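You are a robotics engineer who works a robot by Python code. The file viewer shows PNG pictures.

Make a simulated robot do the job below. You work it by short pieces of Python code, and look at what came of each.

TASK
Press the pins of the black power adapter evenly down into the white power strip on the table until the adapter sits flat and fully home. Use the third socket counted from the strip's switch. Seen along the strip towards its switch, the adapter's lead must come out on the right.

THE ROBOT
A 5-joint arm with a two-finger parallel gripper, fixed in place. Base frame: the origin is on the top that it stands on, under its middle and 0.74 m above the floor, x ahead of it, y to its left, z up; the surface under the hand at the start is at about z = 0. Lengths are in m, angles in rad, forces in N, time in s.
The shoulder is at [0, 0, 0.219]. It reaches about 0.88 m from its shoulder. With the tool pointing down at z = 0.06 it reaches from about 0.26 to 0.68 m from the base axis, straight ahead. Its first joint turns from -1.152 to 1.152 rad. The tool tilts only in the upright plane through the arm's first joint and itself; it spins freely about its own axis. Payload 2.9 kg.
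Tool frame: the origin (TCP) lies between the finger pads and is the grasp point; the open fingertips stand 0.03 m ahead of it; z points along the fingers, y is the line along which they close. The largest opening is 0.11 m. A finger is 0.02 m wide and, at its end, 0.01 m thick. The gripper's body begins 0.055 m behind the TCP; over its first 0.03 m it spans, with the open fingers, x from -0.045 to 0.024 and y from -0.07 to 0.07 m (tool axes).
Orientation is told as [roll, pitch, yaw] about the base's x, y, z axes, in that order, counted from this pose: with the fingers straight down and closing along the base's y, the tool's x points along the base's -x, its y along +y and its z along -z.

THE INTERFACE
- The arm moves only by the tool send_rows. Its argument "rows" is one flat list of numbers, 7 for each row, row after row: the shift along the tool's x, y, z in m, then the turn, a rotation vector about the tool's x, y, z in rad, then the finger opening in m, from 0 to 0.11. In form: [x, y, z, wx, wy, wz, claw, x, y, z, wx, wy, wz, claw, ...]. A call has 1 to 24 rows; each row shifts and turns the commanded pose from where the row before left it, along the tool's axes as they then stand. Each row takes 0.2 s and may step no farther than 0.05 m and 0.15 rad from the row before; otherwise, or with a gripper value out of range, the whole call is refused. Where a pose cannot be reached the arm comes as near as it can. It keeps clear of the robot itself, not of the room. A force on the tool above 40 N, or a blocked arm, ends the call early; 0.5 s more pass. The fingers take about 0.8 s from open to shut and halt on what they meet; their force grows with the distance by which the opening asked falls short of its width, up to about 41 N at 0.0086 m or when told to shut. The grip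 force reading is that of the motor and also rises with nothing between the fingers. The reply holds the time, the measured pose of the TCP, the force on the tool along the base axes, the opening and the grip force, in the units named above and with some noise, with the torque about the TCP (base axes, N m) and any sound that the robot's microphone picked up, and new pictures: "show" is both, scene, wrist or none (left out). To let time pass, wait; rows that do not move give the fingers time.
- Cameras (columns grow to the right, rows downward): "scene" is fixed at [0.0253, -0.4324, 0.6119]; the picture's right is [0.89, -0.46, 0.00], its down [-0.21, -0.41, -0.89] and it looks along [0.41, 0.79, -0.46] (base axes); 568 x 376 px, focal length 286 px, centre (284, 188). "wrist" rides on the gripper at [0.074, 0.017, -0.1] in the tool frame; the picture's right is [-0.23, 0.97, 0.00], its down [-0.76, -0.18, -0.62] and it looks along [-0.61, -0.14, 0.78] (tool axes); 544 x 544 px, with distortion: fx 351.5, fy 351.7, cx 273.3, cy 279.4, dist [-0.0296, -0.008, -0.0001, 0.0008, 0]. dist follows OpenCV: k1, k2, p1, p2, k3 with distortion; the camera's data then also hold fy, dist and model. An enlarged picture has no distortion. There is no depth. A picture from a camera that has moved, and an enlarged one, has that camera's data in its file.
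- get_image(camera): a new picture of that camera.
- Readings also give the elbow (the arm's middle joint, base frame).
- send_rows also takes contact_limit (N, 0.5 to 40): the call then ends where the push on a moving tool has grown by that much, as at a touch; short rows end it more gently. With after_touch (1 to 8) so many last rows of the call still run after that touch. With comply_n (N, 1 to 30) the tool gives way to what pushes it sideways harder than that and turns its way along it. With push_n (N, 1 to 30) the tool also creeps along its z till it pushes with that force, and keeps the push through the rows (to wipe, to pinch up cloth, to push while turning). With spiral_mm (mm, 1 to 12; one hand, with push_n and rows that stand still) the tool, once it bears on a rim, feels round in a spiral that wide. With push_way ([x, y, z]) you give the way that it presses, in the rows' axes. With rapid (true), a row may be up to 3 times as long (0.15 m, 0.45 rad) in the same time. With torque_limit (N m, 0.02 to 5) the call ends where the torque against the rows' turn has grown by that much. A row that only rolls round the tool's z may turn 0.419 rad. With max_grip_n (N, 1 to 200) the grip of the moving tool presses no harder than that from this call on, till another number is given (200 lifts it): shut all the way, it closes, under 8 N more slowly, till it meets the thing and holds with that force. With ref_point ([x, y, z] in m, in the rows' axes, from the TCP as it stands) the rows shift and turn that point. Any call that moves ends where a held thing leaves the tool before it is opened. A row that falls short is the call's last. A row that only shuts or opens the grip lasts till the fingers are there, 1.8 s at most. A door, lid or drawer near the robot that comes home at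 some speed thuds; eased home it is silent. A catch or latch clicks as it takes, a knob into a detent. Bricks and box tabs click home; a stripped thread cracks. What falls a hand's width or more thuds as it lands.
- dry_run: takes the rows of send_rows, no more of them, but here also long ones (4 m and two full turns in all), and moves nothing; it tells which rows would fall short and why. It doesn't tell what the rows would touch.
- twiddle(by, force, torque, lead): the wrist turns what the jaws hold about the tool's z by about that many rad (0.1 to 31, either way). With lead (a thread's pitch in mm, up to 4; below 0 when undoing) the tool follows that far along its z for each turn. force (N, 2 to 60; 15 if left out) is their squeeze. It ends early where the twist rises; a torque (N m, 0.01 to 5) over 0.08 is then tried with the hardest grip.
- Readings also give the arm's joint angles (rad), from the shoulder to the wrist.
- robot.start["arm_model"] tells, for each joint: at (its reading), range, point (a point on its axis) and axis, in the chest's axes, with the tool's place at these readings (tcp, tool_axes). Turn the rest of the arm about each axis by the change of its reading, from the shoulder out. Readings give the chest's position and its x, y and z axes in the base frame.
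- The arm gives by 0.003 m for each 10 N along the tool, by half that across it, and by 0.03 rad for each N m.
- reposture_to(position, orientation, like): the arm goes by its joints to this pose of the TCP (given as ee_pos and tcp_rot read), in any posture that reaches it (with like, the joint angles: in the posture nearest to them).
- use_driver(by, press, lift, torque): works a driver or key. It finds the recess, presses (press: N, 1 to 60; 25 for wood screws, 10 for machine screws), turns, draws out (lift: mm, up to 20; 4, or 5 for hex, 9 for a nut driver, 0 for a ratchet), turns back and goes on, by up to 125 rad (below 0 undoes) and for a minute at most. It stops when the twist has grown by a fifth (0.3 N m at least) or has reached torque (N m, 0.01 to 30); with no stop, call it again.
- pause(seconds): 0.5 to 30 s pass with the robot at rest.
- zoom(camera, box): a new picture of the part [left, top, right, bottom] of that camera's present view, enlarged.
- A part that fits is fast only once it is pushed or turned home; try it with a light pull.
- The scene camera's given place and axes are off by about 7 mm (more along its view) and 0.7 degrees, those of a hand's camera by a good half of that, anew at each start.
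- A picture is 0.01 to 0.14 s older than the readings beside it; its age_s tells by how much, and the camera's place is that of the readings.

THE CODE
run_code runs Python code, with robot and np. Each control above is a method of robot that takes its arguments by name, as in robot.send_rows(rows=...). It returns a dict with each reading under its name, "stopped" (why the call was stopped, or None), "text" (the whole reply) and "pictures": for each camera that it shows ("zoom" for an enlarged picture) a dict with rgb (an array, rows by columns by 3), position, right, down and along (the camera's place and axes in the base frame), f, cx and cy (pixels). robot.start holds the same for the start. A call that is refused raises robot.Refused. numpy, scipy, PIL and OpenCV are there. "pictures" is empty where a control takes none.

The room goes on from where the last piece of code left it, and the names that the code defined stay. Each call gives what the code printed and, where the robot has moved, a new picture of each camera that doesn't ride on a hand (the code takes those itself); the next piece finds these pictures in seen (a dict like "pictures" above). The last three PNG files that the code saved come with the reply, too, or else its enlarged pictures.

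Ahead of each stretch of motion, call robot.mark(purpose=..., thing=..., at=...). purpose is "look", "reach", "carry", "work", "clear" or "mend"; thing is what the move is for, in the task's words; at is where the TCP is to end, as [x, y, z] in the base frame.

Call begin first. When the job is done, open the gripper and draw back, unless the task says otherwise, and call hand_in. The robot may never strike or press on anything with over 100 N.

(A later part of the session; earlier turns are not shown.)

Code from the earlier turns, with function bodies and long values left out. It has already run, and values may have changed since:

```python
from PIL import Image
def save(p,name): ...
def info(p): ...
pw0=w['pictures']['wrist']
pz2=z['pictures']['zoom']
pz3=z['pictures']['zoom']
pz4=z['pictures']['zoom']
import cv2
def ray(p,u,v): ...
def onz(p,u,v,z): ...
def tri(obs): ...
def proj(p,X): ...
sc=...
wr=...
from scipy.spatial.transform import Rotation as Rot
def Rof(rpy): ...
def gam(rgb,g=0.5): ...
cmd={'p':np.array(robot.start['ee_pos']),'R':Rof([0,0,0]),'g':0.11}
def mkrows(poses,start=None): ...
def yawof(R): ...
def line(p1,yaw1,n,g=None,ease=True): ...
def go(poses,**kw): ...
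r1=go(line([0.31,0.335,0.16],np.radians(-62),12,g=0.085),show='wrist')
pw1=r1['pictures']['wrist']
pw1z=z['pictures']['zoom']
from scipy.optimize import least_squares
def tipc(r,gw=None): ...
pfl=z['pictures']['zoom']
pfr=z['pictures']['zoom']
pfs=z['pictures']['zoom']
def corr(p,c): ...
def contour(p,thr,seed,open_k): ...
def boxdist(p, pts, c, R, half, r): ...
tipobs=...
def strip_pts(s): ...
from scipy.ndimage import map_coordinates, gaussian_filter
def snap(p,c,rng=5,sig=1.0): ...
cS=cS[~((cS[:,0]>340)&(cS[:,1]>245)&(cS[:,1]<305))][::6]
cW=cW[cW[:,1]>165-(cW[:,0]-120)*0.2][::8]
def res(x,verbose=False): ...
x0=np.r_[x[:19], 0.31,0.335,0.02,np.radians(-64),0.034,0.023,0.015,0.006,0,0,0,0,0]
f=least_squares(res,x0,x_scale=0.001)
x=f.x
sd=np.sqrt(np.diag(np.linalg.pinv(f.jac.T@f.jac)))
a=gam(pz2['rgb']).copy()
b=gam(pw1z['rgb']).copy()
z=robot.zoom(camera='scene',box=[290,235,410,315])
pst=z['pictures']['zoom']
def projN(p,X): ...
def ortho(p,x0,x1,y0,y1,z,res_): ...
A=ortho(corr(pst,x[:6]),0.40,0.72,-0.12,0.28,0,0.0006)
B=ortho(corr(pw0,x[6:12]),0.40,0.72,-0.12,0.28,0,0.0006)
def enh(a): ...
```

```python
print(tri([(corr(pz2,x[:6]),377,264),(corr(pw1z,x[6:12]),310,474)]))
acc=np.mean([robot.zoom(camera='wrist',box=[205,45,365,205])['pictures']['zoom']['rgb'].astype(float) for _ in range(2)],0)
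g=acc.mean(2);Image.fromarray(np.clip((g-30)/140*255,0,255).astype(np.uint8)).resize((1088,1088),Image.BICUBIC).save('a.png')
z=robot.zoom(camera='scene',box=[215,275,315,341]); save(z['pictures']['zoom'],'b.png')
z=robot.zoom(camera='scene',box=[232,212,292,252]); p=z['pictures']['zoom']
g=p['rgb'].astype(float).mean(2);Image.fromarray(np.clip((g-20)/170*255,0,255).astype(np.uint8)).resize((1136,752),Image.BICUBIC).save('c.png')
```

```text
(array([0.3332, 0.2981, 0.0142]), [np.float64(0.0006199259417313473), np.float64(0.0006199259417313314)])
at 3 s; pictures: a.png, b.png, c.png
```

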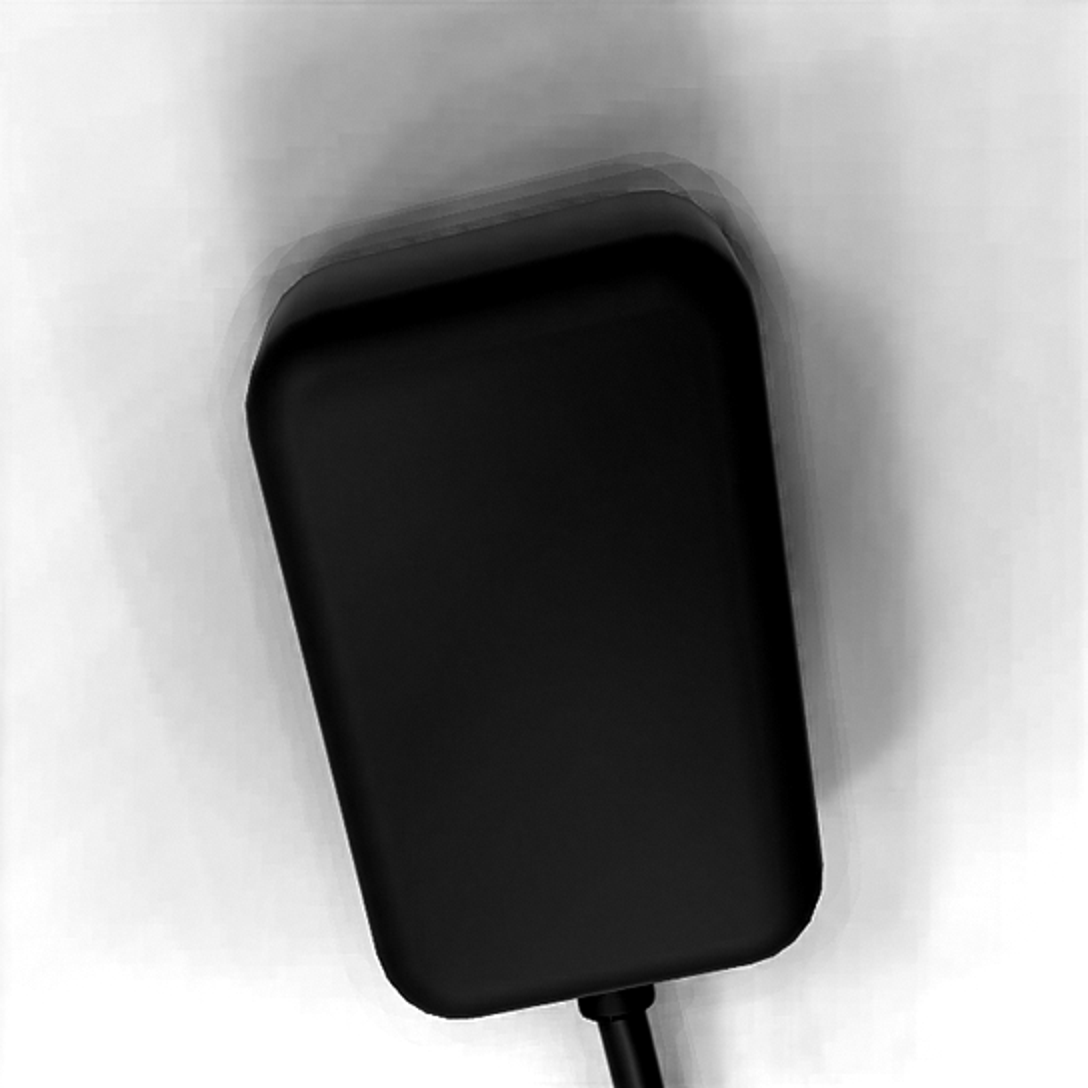

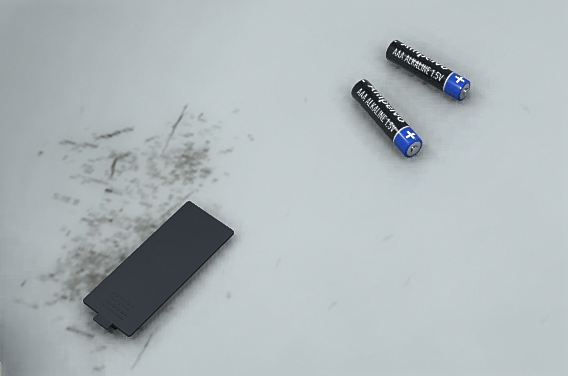

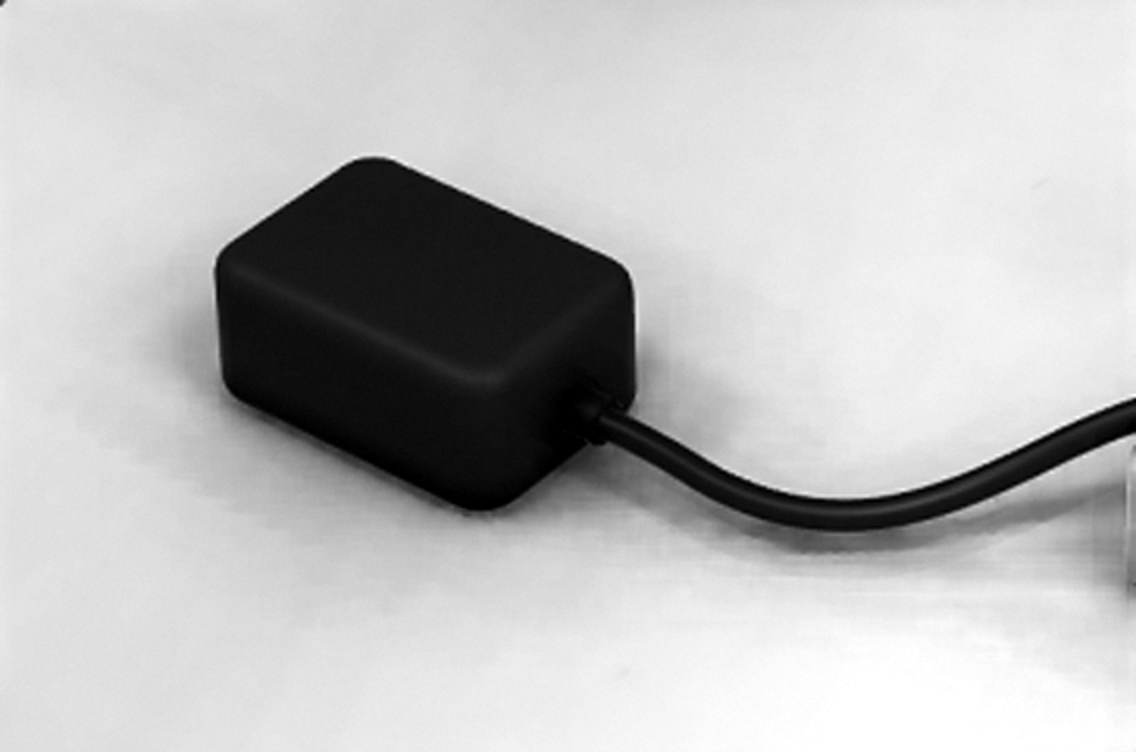

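```python
CS,CW=x[:6].copy(),x[6:12].copy(); xfit=x.copy()
def sync(r):
    cmd['p']=np.array(r['ee_pos']); cmd['R']=Rof([0,0,r['tcp_rot'][2]])
sync(r1)
tgt=np.array([0.3138,0.337,0.039]);p0=cmd['p'].copy();y0=yawof(cmd['R']);y1=np.radians(-63.2)
poses=[]
for sz,sxy in zip([.12,.33,.56,.76,.91,1],[.2,.55,.85,1,1,1]):
    q=p0+(tgt-p0)*np.array([sxy,sxy,sz]);poses.append((q,Rof([0,0,y0+(y1-y0)*sxy]),0.072))
robot.mark(purpose='reach',thing='black power adapter',at=[float(v) for v in tgt])
r2=go(poses,show='wrist')
pw2=r2['pictures']['wrist'];save(pw2,'w2.png')
z=robot.zoom(camera='scene',box=[225,200,297,248]); ps2=z['pictures']['zoom']
Image.fromarray(gam(ps2['rgb'],0.6)).resize((1136,752),Image.BICUBIC).save('b.png')
```

```text
time_s: 4.8
ee_pos: [0.3158, 0.3382, 0.0373]
tcp_rot: [-0.005, -0.002, -1.099]
force: [-0.5, -0.4, -0.4]
wrist_torque: [-0.05, -0.01, -0.02]
gripper_width: 0.0718
grasp_force: 0.1
joint angles: [-0.817, 0.618, 0.0, 1.817, 0.0, 0.71, 1.916]
elbow: [0.1531, 0.1594, 0.4793]
joints allow a turn about the tool's z of: [1.047, -4.887]
chest position: [0.0009, -0.0016, 0.2194]
chest axes: [[1.0, 0.0, 0.0], [0.0, 1.0, 0.0], [0.0, 0.0, 1.0]]
at 5 s; pictures: scene, w2.png, b.png
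```

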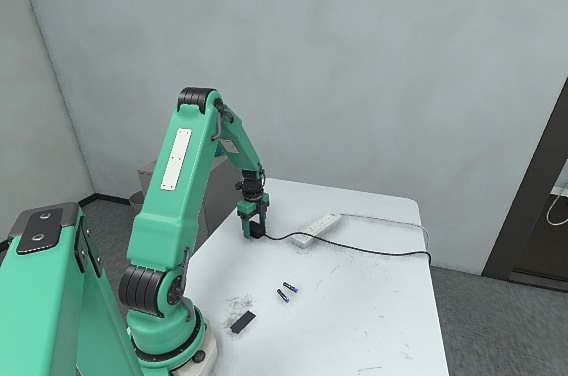

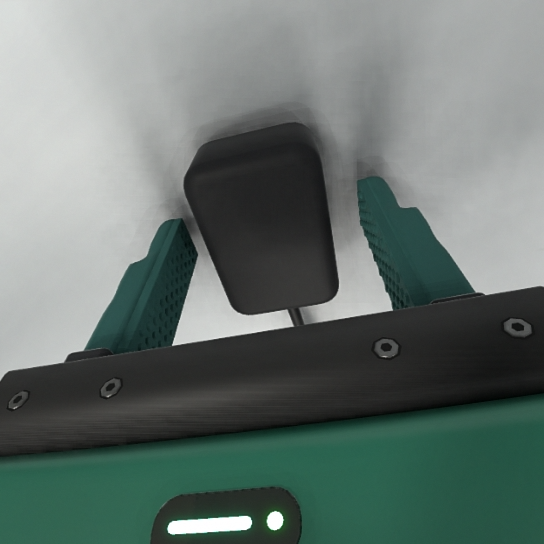

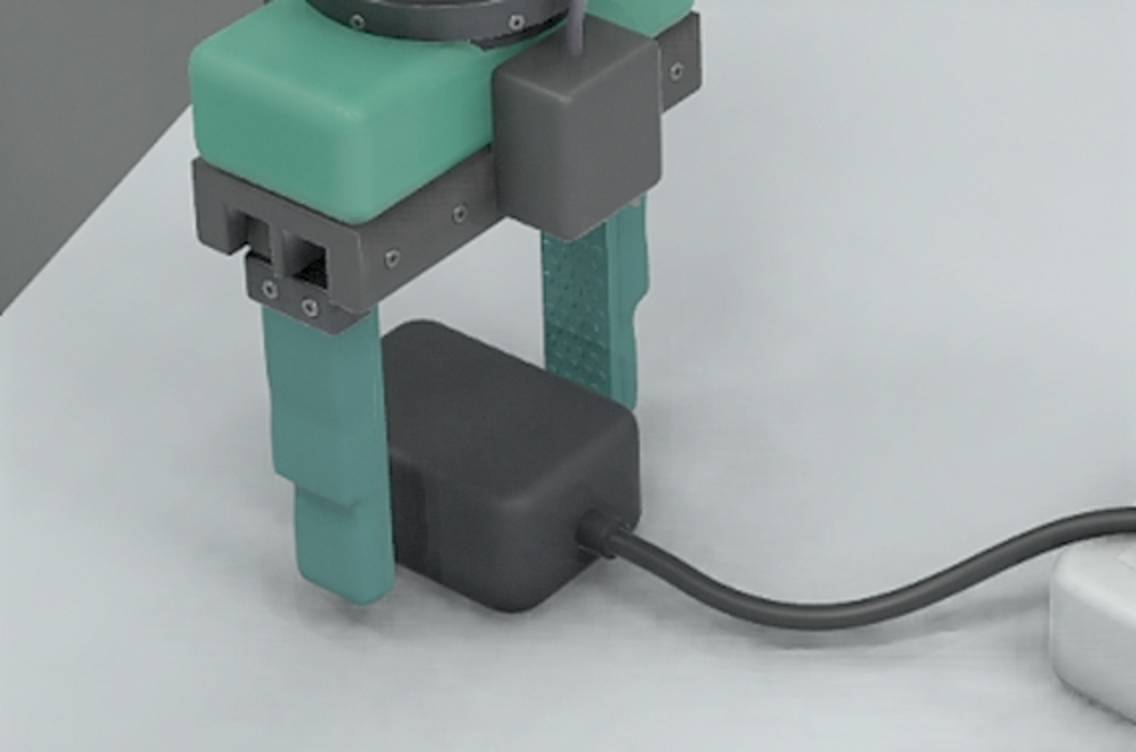

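```python
z=robot.zoom(camera='wrist',box=[155,110,375,330]); pw2z=z['pictures']['zoom']
def boxoutline(p,c,R,half,r,n=90):
    import itertools
    dirs=np.array([[np.cos(a)*np.cos(b),np.sin(a)*np.cos(b),np.sin(b)] for a in np.linspace(0,2*np.pi,48,endpoint=False) for b in np.linspace(-1.57,1.57,25)])
    P=np.sign(dirs)*(np.array(half)-r)+dirs*r
    uv=projN(p,c+P@R.T).astype(np.float32)
    return cv2.convexHull(uv)[:,0,:]
def drawbox(im,p,c,R,half,r,s=1,col=(255,0,0)):
    h=boxoutline(p,c,R,half,r);cv2.polylines(im,[((h+0.5)*s*16-8).astype(np.int32)],True,col,1,cv2.LINE_AA,4)
a=xfit[19:27];R=Rot.from_euler('z',a[3]).as_matrix()
im=cv2.resize(gam(pw2z['rgb'],0.6),None,fx=2,fy=2,interpolation=cv2.INTER_CUBIC)
drawbox(im,corr(pw2z,CW),a[:3],R,a[4:7],a[7],2)
Image.fromarray(im).save('a.png')
```

```text
at 5 s; pictures: a.png
```

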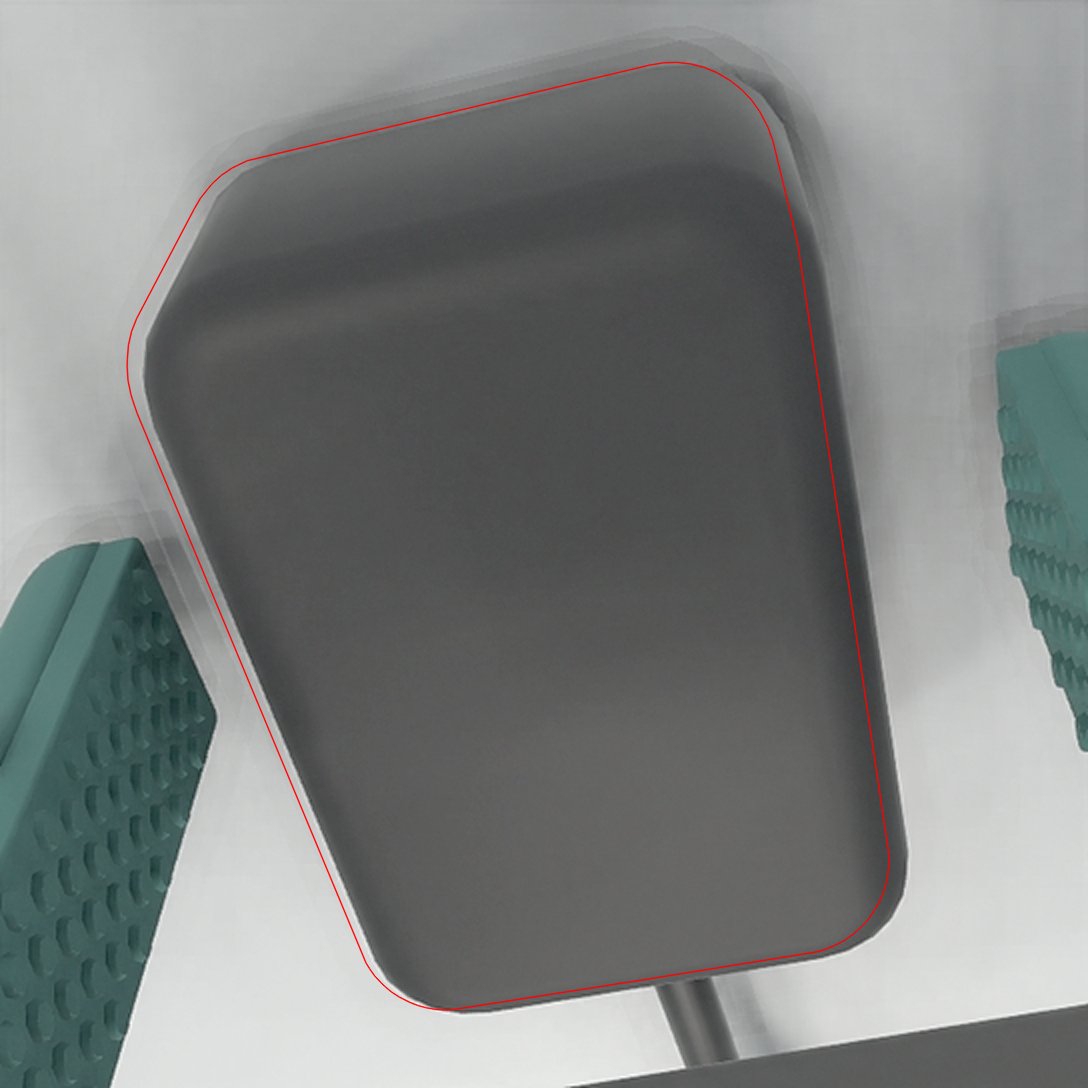

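```python
robot.mark(purpose='reach',thing='black power adapter',at=r2['ee_pos'])
r3=go([(cmd['p'].copy(),cmd['R'].copy(),0.0)],show='wrist')
pw3=r3['pictures']['wrist']
if 0.04<r3['gripper_width']<0.052:
    p0=cmd['p'].copy();y0=yawof(cmd['R']);tgt=np.array([0.385,0.29,0.15]);y1=np.radians(-67)
    poses=[]
    for sz,sxy in zip([.08,.25,.48,.70,.86,.96,1],[0,.02,.12,.32,.58,.84,1]):
        poses.append((p0+(tgt-p0)*np.array([sxy,sxy,sz]),Rof([0,0,y0+(y1-y0)*sxy]),0.0))
    robot.mark(purpose='carry',thing='black power adapter',at=[float(v) for v in tgt])
    r4=go(poses,show='wrist')
    pw4=r4['pictures']['wrist'];save(pw4,'w4.png')
    u=proj(corr(seen['scene'],CS),np.array(r4['ee_pos'])-[0,0,0.03]);print(u)
    z=robot.zoom(camera='scene',box=[int(u[0])-24,int(u[1])-16,int(u[0])+24,int(u[1])+16]); ps4=z['pictures']['zoom']
    Image.fromarray(gam(ps4['rgb'],0.6)).resize((1136,752),Image.BICUBIC).save('b.png')
    z=robot.zoom(camera='scene',box=[245,170,395,270]); save(z['pictures']['zoom'],'c.png')
```

```text
time_s: 5.9
ee_pos: [0.3156, 0.3379, 0.0373]
tcp_rot: [-0.001, 0.001, -1.098]
force: [0.5, -0.6, 0.2]
mean force: [-0.16, -0.31, 0.37]
wrist_torque: [-0.02, 0.0, -0.01]
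gripper_width: 0.0468
grasp_force: 40.6
joint angles: [-0.817, 0.616, 0.0, 1.822, 0.0, 0.703, 1.916]
elbow: [0.1527, 0.1628, 0.482]
joints allow a turn about the tool's z of: [1.047, -4.887]
chest position: [0.0009, -0.0016, 0.2194]
chest axes: [[1.0, 0.0, 0.0], [0.0, 1.0, 0.0], [0.0, 0.0, 1.0]]
time_s: 7.8
ee_pos: [0.3878, 0.2904, 0.1473]
tcp_rot: [0.004, -0.001, -1.169]
force: [0.4, -0.1, -1.3]
wrist_torque: [0.0, 0.02, 0.01]
gripper_width: 0.0468
grasp_force: 41.6
joint angles: [-0.644, 0.478, 0.0, 1.662, 0.0, 1.0, 1.813]
elbow: [0.1464, 0.1087, 0.5092]
joints allow a turn about the tool's z of: [1.047, -4.712]
chest position: [0.0009, -0.0016, 0.2194]
chest axes: [[1.0, 0.0, 0.0], [0.0, 1.0, 0.0], [0.0, 0.0, 1.0]]
[279.4502 205.7394]
at 9 s; pictures: scene, w4.png, b.png, c.png
```

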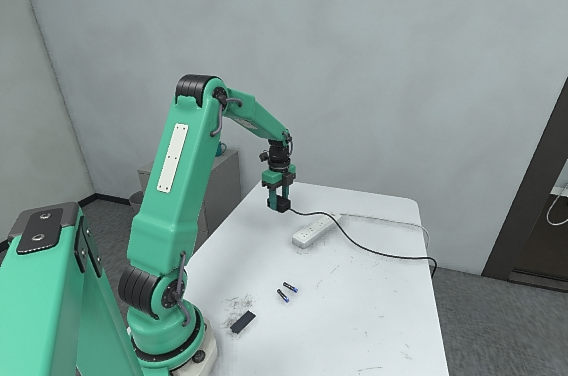

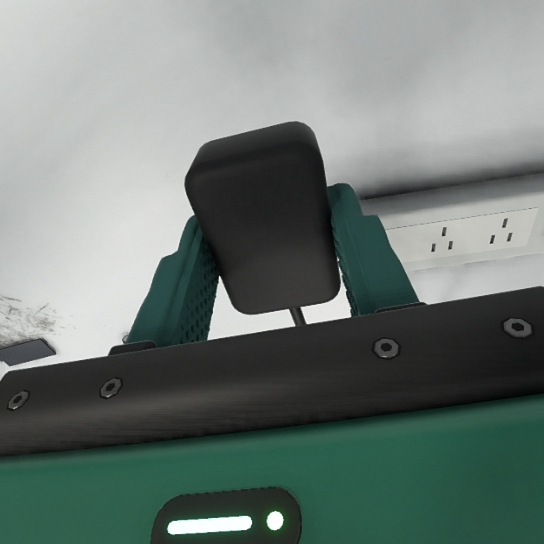

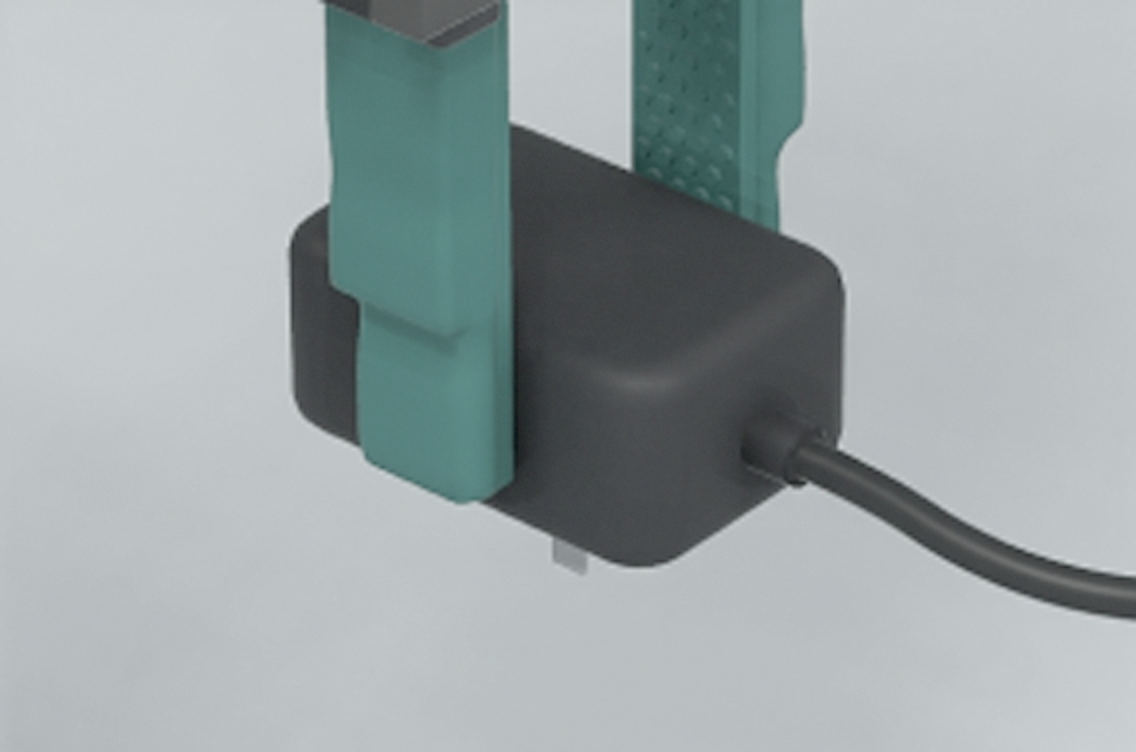

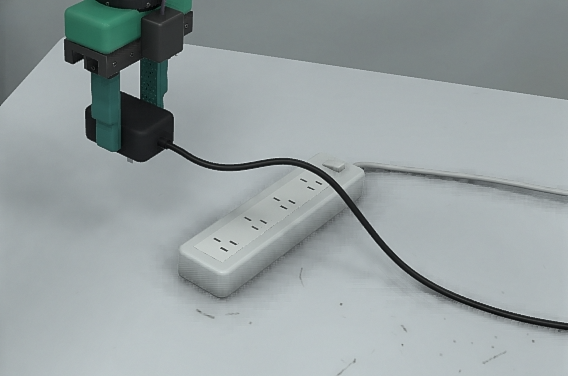

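```python
z=robot.zoom(camera='wrist',box=[155,110,375,330]); pw4z=z['pictures']['zoom']
z=robot.zoom(camera='wrist',box=[410,160,544,294]); pw4s=z['pictures']['zoom']
z=robot.zoom(camera='scene',box=[286,208,346,248]); ps4s=z['pictures']['zoom']
def toT(r,X): return (np.array(X)-r['ee_pos'])@Rof(r['tcp_rot'])
def onplaneT(p,u,v,r,axis,val):
    o,d=ray(p,u,v);o=toT(r,o);d=d@Rof(r['tcp_rot']);return o+d*(val-o[axis])/d[axis]
q=corr(ps4,CS)
for uv in [(553,562),(583,575),(587,573)]:
    print([onplaneT(q,uv[0]/2-.25,uv[1]/2-.25,r4,1,v) for v in(-0.0071,-0.0056)])
print('finger corner',onplaneT(q,513/2,480/2,r4,1,-0.0234))
im=cv2.resize(gam(ps4['rgb'],0.6),None,fx=2,fy=2,interpolation=cv2.INTER_CUBIC)
for k,X in tipc(r4).items():
    u=proj(q,X)*2+.5; cv2.circle(im,(int(u[0]),int(u[1])),3,(255,0,0),-1)
Image.fromarray(im).save('a.png')
Image.fromarray(pw4s['rgb']).save('b.png')
Image.fromarray(ps4s['rgb']).resize((1136,752),Image.BICUBIC).save('c.png')
sp=strip_pts(xfit[12:19])
for k in sp: print(k,proj(corr(pw4s,CW),sp[k]),proj(corr(ps4s,CS),sp[k])*2)
```

```text
[array([-0.001 , -0.0071,  0.0541]), array([ 0.0003, -0.0056,  0.0554])]
[array([-0.0065, -0.0071,  0.0539]), array([-0.0053, -0.0056,  0.0552])]
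[array([-0.0073, -0.0071,  0.0533]), array([-0.006 , -0.0056,  0.0546])]
finger corner [-0.0081 -0.0234  0.0298]
1a [391.5865 320.4946] [815.6662 200.8934]
1b [321.6791 330.2321] [777.5406 227.8288]
1e [372.7919 265.9915] [740.9353 188.1889]
2a [154.1763 353.5637] [681.9651 295.3519]
2b [ 86.6674 362.9671] [641.6585 323.8281]
2e [128.9003 300.9828] [605.6334 281.9452]
3a [-75.137 385.505] [540.5358 395.2703]
3b [-140.3687  394.5912] [497.8555 425.4234]
3e [-106.4388  334.7471] [462.5402 381.1004]
4a [-296.7608  416.3753] [390.6881 501.1361]
4b [-359.8286  425.1601] [345.4182 533.1188]
4e [-333.6675  367.3478] [310.9628 486.1346]
at 9 s; pictures: a.png, b.png, c.png
```

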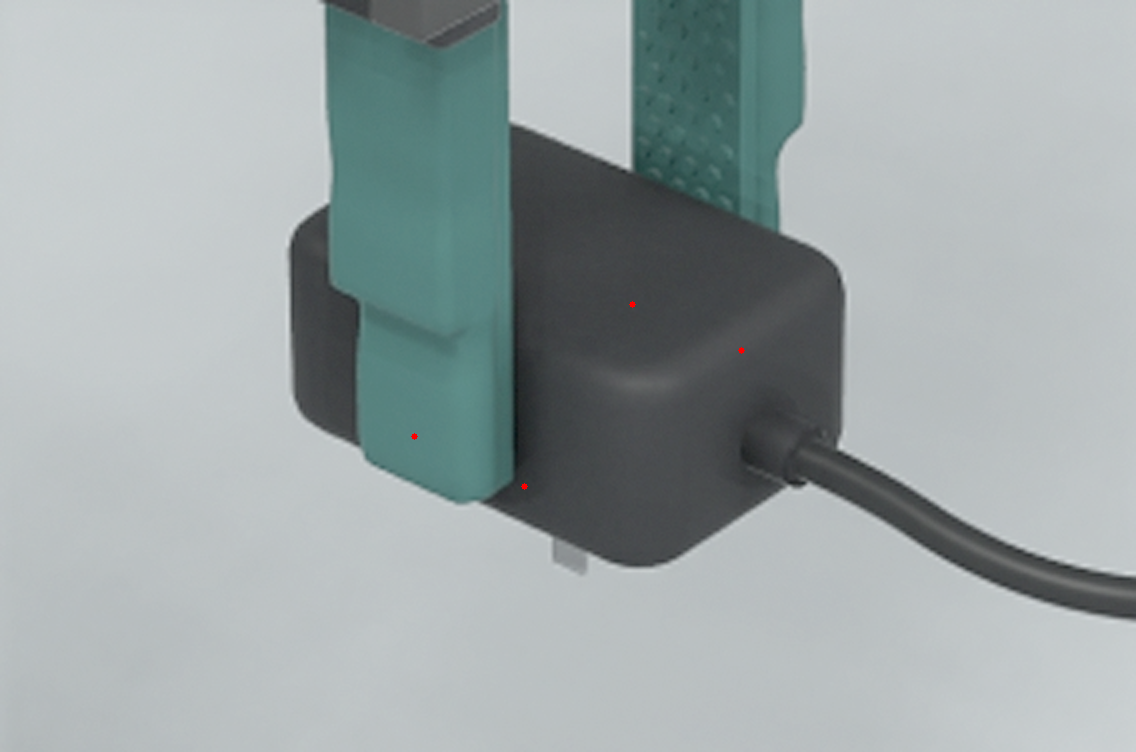

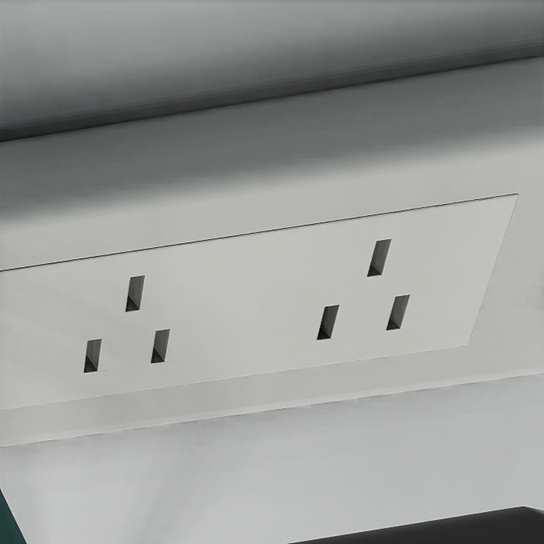

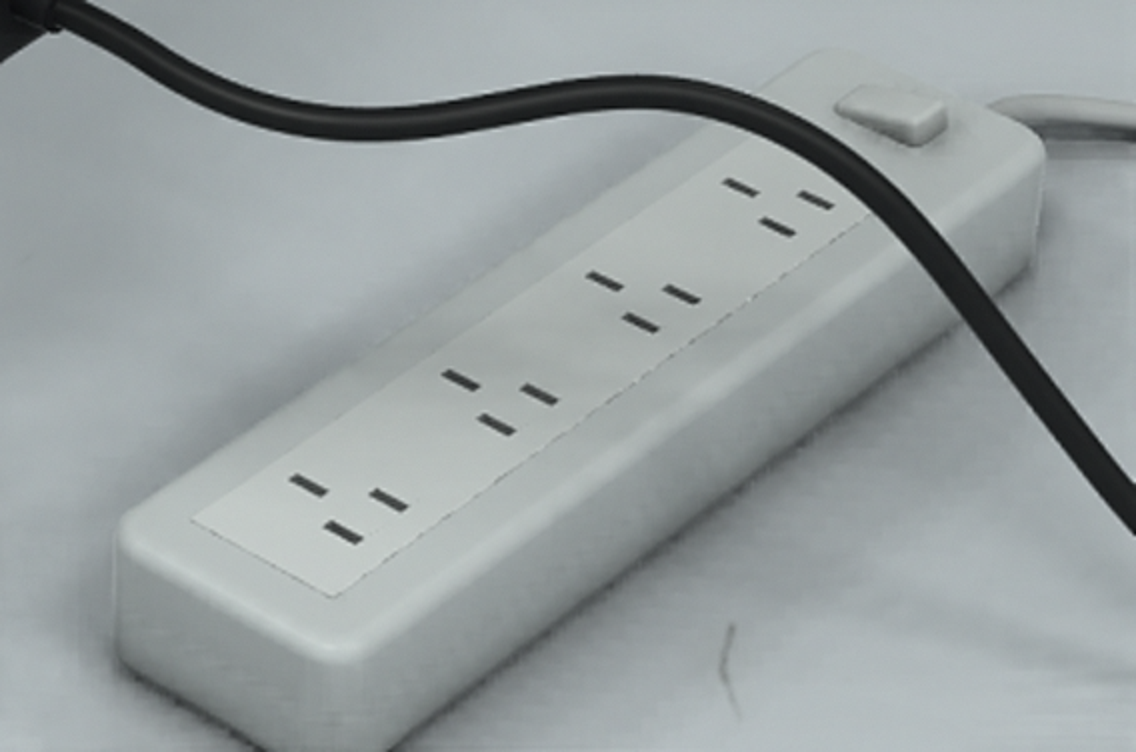

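```python
off=np.array(r4['ee_pos'])-cmd['p']
want=np.array([0.4834,0.2325,0.094]);tgt=want-off
p0=cmd['p'].copy();y0=yawof(cmd['R']);y1=np.radians(-70.05)
poses=[]
for sz,sxy in zip([.0,.05,.17,.38,.64,.87,1],[.1,.3,.55,.78,.93,1,1]):
    poses.append((p0+(tgt-p0)*np.array([sxy,sxy,sz]),Rof([0,0,y0+(y1-y0)*sxy]),0.0))
robot.mark(purpose='carry',thing='black power adapter',at=[float(v) for v in want])
r5=go(poses,show='wrist')
pw5=r5['pictures']['wrist'];save(pw5,'w5.png')
z=robot.zoom(camera='scene',box=[286,208,346,248]); ps5=z['pictures']['zoom']
Image.fromarray(gam(ps5['rgb'],0.7)).resize((1136,752),Image.BICUBIC).save('b.png')
z=robot.zoom(camera='wrist',box=[350,130,544,324]); pw5s=z['pictures']['zoom'];save(pw5s,'c.png')
```

```text
time_s: 10.9
ee_pos: [0.483, 0.232, 0.0963]
tcp_rot: [-0.003, 0.0, -1.224]
force: [0.7, -0.4, -1.0]
wrist_torque: [0.0, 0.01, 0.0]
gripper_width: 0.0468
grasp_force: 40.9
joint angles: [-0.449, 0.688, 0.0, 1.48, 0.0, 0.977, 1.672]
elbow: [0.2144, 0.104, 0.4642]
joints allow a turn about the tool's z of: [1.222, -4.538]
chest position: [0.0009, -0.0016, 0.2194]
chest axes: [[1.0, 0.0, 0.0], [0.0, 1.0, 0.0], [0.0, 0.0, 1.0]]
at 12 s; pictures: scene, w5.png, b.png, c.png
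```

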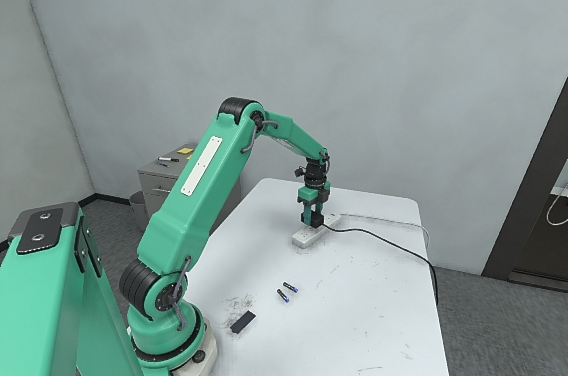

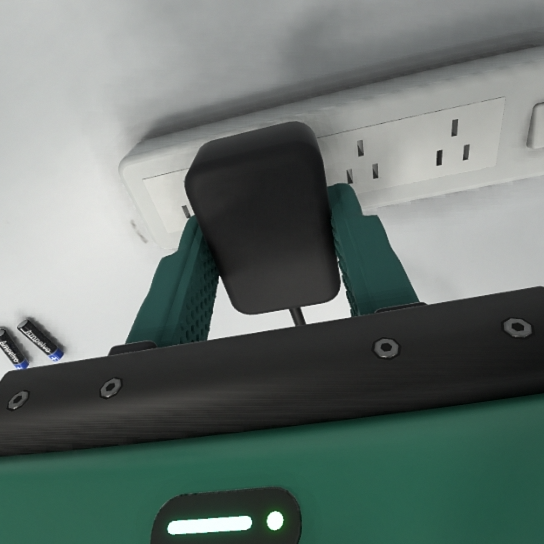

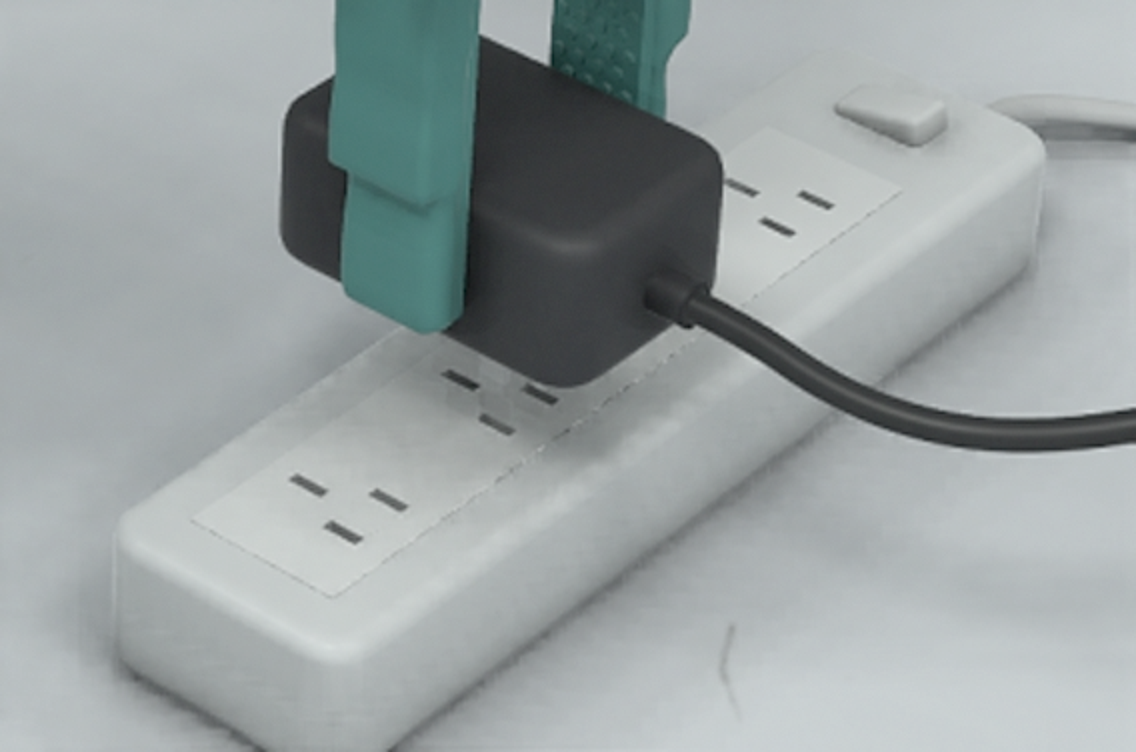

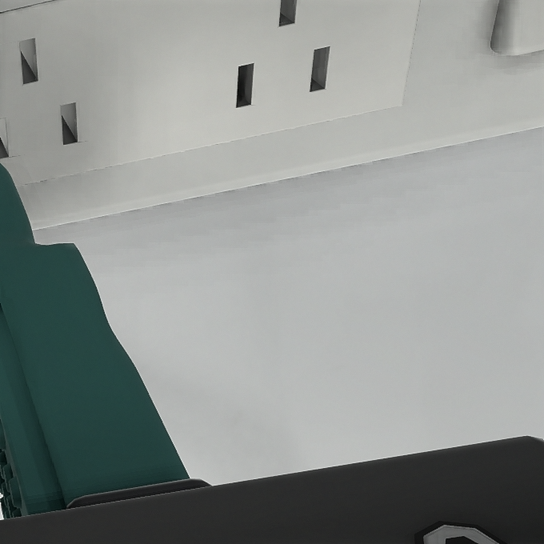

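```python
z=robot.zoom(camera='wrist',box=[325,70,515,230]); pw5s=z['pictures']['zoom']
Image.fromarray(pw5s['rgb']).resize((1088,1088),Image.BICUBIC).save('a.png')
z=robot.zoom(camera='wrist',box=[120,150,220,250]); pw5l=z['pictures']['zoom'];save(pw5l,'b.png')
z=robot.zoom(camera='scene',box=[304,222,322,234]); ps5p=z['pictures']['zoom']
g=ps5p['rgb'].astype(float).mean(2);Image.fromarray(np.clip((g-60)/90*255,0,255).astype(np.uint8)).resize((1136,752),Image.BICUBIC).save('c.png')
z=robot.zoom(camera='wrist',box=[155,110,375,330]); pw5z=z['pictures']['zoom']
for k in sp: print(k,proj(corr(pw5s,CW),sp[k])*2,proj(corr(pw5l,CW),sp[k]))
```

```text
1a [815.9384 575.8623] [1896.538    22.2959]
1b [662.348  608.6322] [1747.6342   54.0659]
1e [753.8261 437.7367] [1836.321  -111.6148]
2a [301.5249 685.617 ] [1397.8214  128.7016]
2b [158.8986 716.0475] [1259.5473  158.2035]
2e [220.0275 557.3936] [1318.8109    4.3908]
3a [-176.6147  787.6323] [934.2719 227.6039]
3b [-309.4101  815.9654] [805.5286 255.0725]
3e [-274.5968  668.2691] [839.2796 111.883 ]
4a [-622.1864  882.6989] [502.2965 319.7697]
4b [-746.1334  909.1441] [382.1316 345.408 ]
4e [-734.2068  771.2957] [393.6943 211.7659]
at 13 s; pictures: a.png, b.png, c.png
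```

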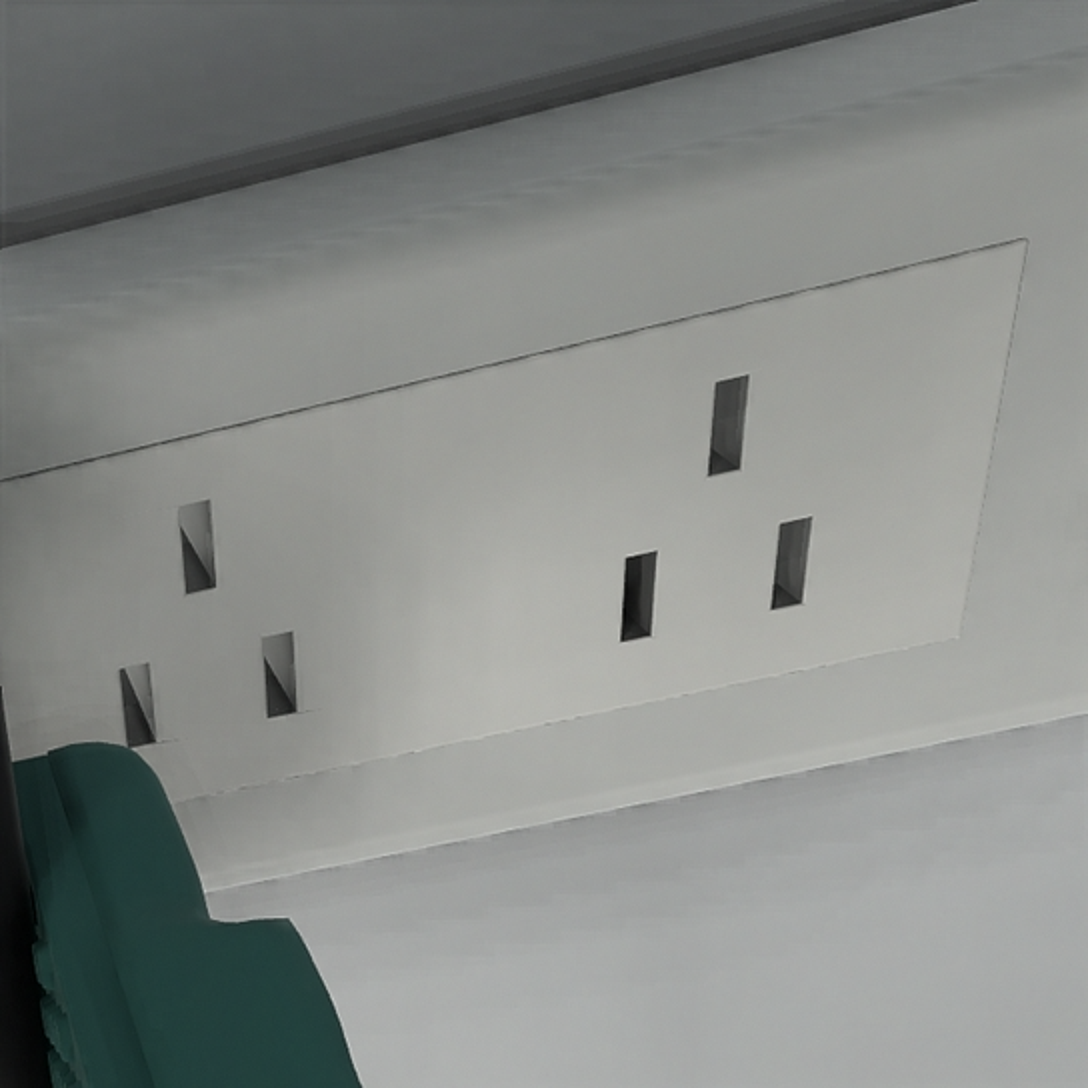

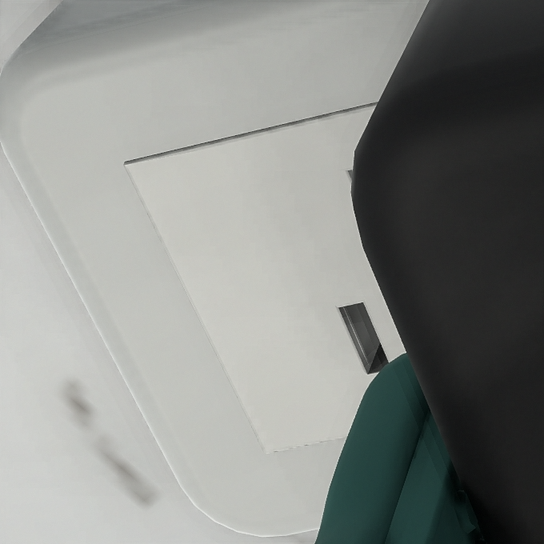

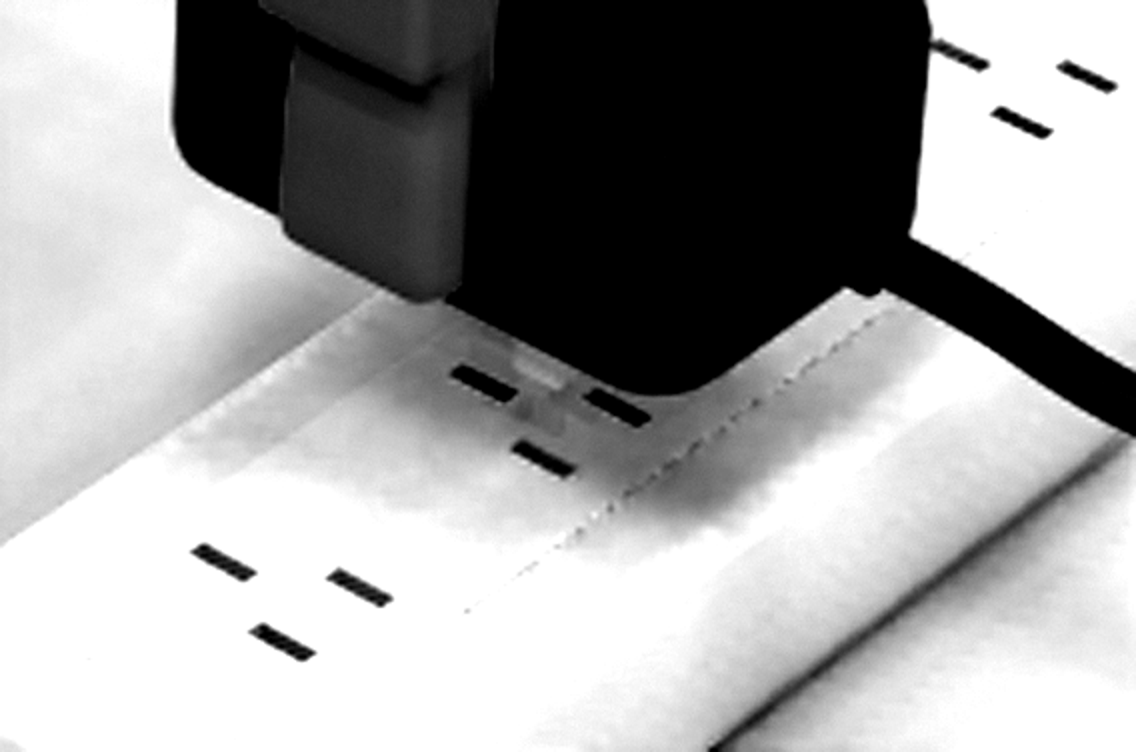

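```python
def h(u,v): return (u/2-.25,v/2-.25)
poseR={0:robot.start,1:r1,4:r4,5:r5}
def nomwrist(p,r):  # camera pose in the tool frame as given with picture
    return p
def toolpose(i,dp):
    r=poseR[i];R=Rof(r['tcp_rot']);return np.array(r['ee_pos'])+dp[:3],Rot.from_rotvec(dp[3:]).as_matrix()@R
# nominal mount
Ms=[]
for p,r in [(pw0,robot.start),(pw1,r1),(pw2,r2),(pw4,r4),(pw5,r5)]:
    R=Rof(r['tcp_rot']);Ms.append(np.c_[R.T@np.stack([p['right'],p['down'],p['along']],1),toT(r,p['position'])])
print(np.array(Ms).std(0));M=np.mean(Ms,0)
def wcam(p,P,R,cw):
    q=dict(p);q['position']=P+R@M[:,3];q['right'],q['down'],q['along']=(R@M[:,:3]).T
    return corr(q,cw)
slotobs=[(pz4,0,wr,1.5),
 (pw4s,4,{'1a':(398,312.3),'1b':(327.7,322.3),'1e':(379.3,258),'2a':(160,346.3),'2b':(92.5,356),'2e':(135,293.3)},1),
 (pw5s,5,{k:h(*v) for k,v in {'1a':(791.5,563),'1b':(639,596),'1e':(728.5,425.5),'2a':(279.5,674),'2b':(138,704.5),'2e':(197,547)}.items()},0.7),
 (pw5l,5,{'4b':(365,337)},2),
 (ps4s,None,{k:h(*v) for k,v in {'1a':(815.5,200),'1b':(777.5,227),'1e':(740.5,187.5),'2a':(682,294.5),'2b':(640.5,323),'2e':(604,281),'3a':(539,394),'3b':(496.5,424.5),'3e':(461,380),'4a':(388.5,500),'4b':(343,532),'4e':(308.5,485.5)}.items()},0.5)]
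# table marks from the two ortho pictures
A8=enh(A).astype(np.float32);B8=enh(B).astype(np.float32);marks=[]
for (u,v) in [(183,245),(231,325),(208,351),(275,377),(241,389),(243,424),(314,409),(372,426),(208,488),(282,516),(351,572),(117,621),(261,593),(131,346)]:
    o=[]
    for I,p,c in ((A8,pst,CS),(B8,pw0,CW)):
        w=I[v-8:v+9,u-8:u+9];w=np.clip(np.median(w)-w-10,0,None);yy,xx=np.mgrid[-8:9,-8:9]
        uu=u+(w*xx).sum()/w.sum();vv=v+(w*yy).sum()/w.sum()
        o.append(proj(corr(p,c),[0.40+uu*0.0006,0.28-vv*0.0006,0]))
    marks.append(o)
tips=[(pfl,1,(1,-1),(291,176),3),(pfl,1,(-1,-1),(386,371),3),(pfr,1,(1,1),(129,171),3),(pfr,1,(-1,1),(139,416),5)]
tipsS=[(pfs,1,(1,1),(344,168),1.5),(pfs,1,(-1,1),(392.5,186.5),1.5),(pfs,1,(-1,-1),(192,313),1.5),(ps4,4,(-1,-1),h(514,480),1.5),(ps5,5,(-1,-1),h(463,316),1.5)]
# adapter outline in hand, wrist view: hand-picked stretches
c=snap(pw5z,contour(pw5z,52,(270,300),41),3,0.8)
im=cv2.resize(gam(pw4z['rgb'],0.6),None,fx=2,fy=2,interpolation=cv2.INTER_CUBIC)
c4=snap(pw4z,contour(pw4z,75,(270,300),41),4,0.8)
for u in c4[::8]: cv2.circle(im,(int(u[0]*2),int(u[1]*2)),2,(255,0,0),-1)
Image.fromarray(im).save('a.png')
im=cv2.resize(gam(ps4['rgb'],0.6),None,fx=2,fy=2,interpolation=cv2.INTER_CUBIC)
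cs4=snap(ps4,contour(ps4,85,(320,180),21),3,1.0)
for u in cs4[::6]: cv2.circle(im,(int(u[0]*2),int(u[1]*2)),2,(255,0,0),-1)
Image.fromarray(im).save('b.png')
print(np.abs(pw5z['rgb'].astype(int)-pw4z['rgb']).mean())
```

```text
[[0.0011 0.0006 0.0007 0.001 ]
 [0.0003 0.0004 0.0014 0.0012]
 [0.001  0.0007 0.0006 0.0013]]
15.3380539486015
at 13 s; pictures: a.png, b.png
```

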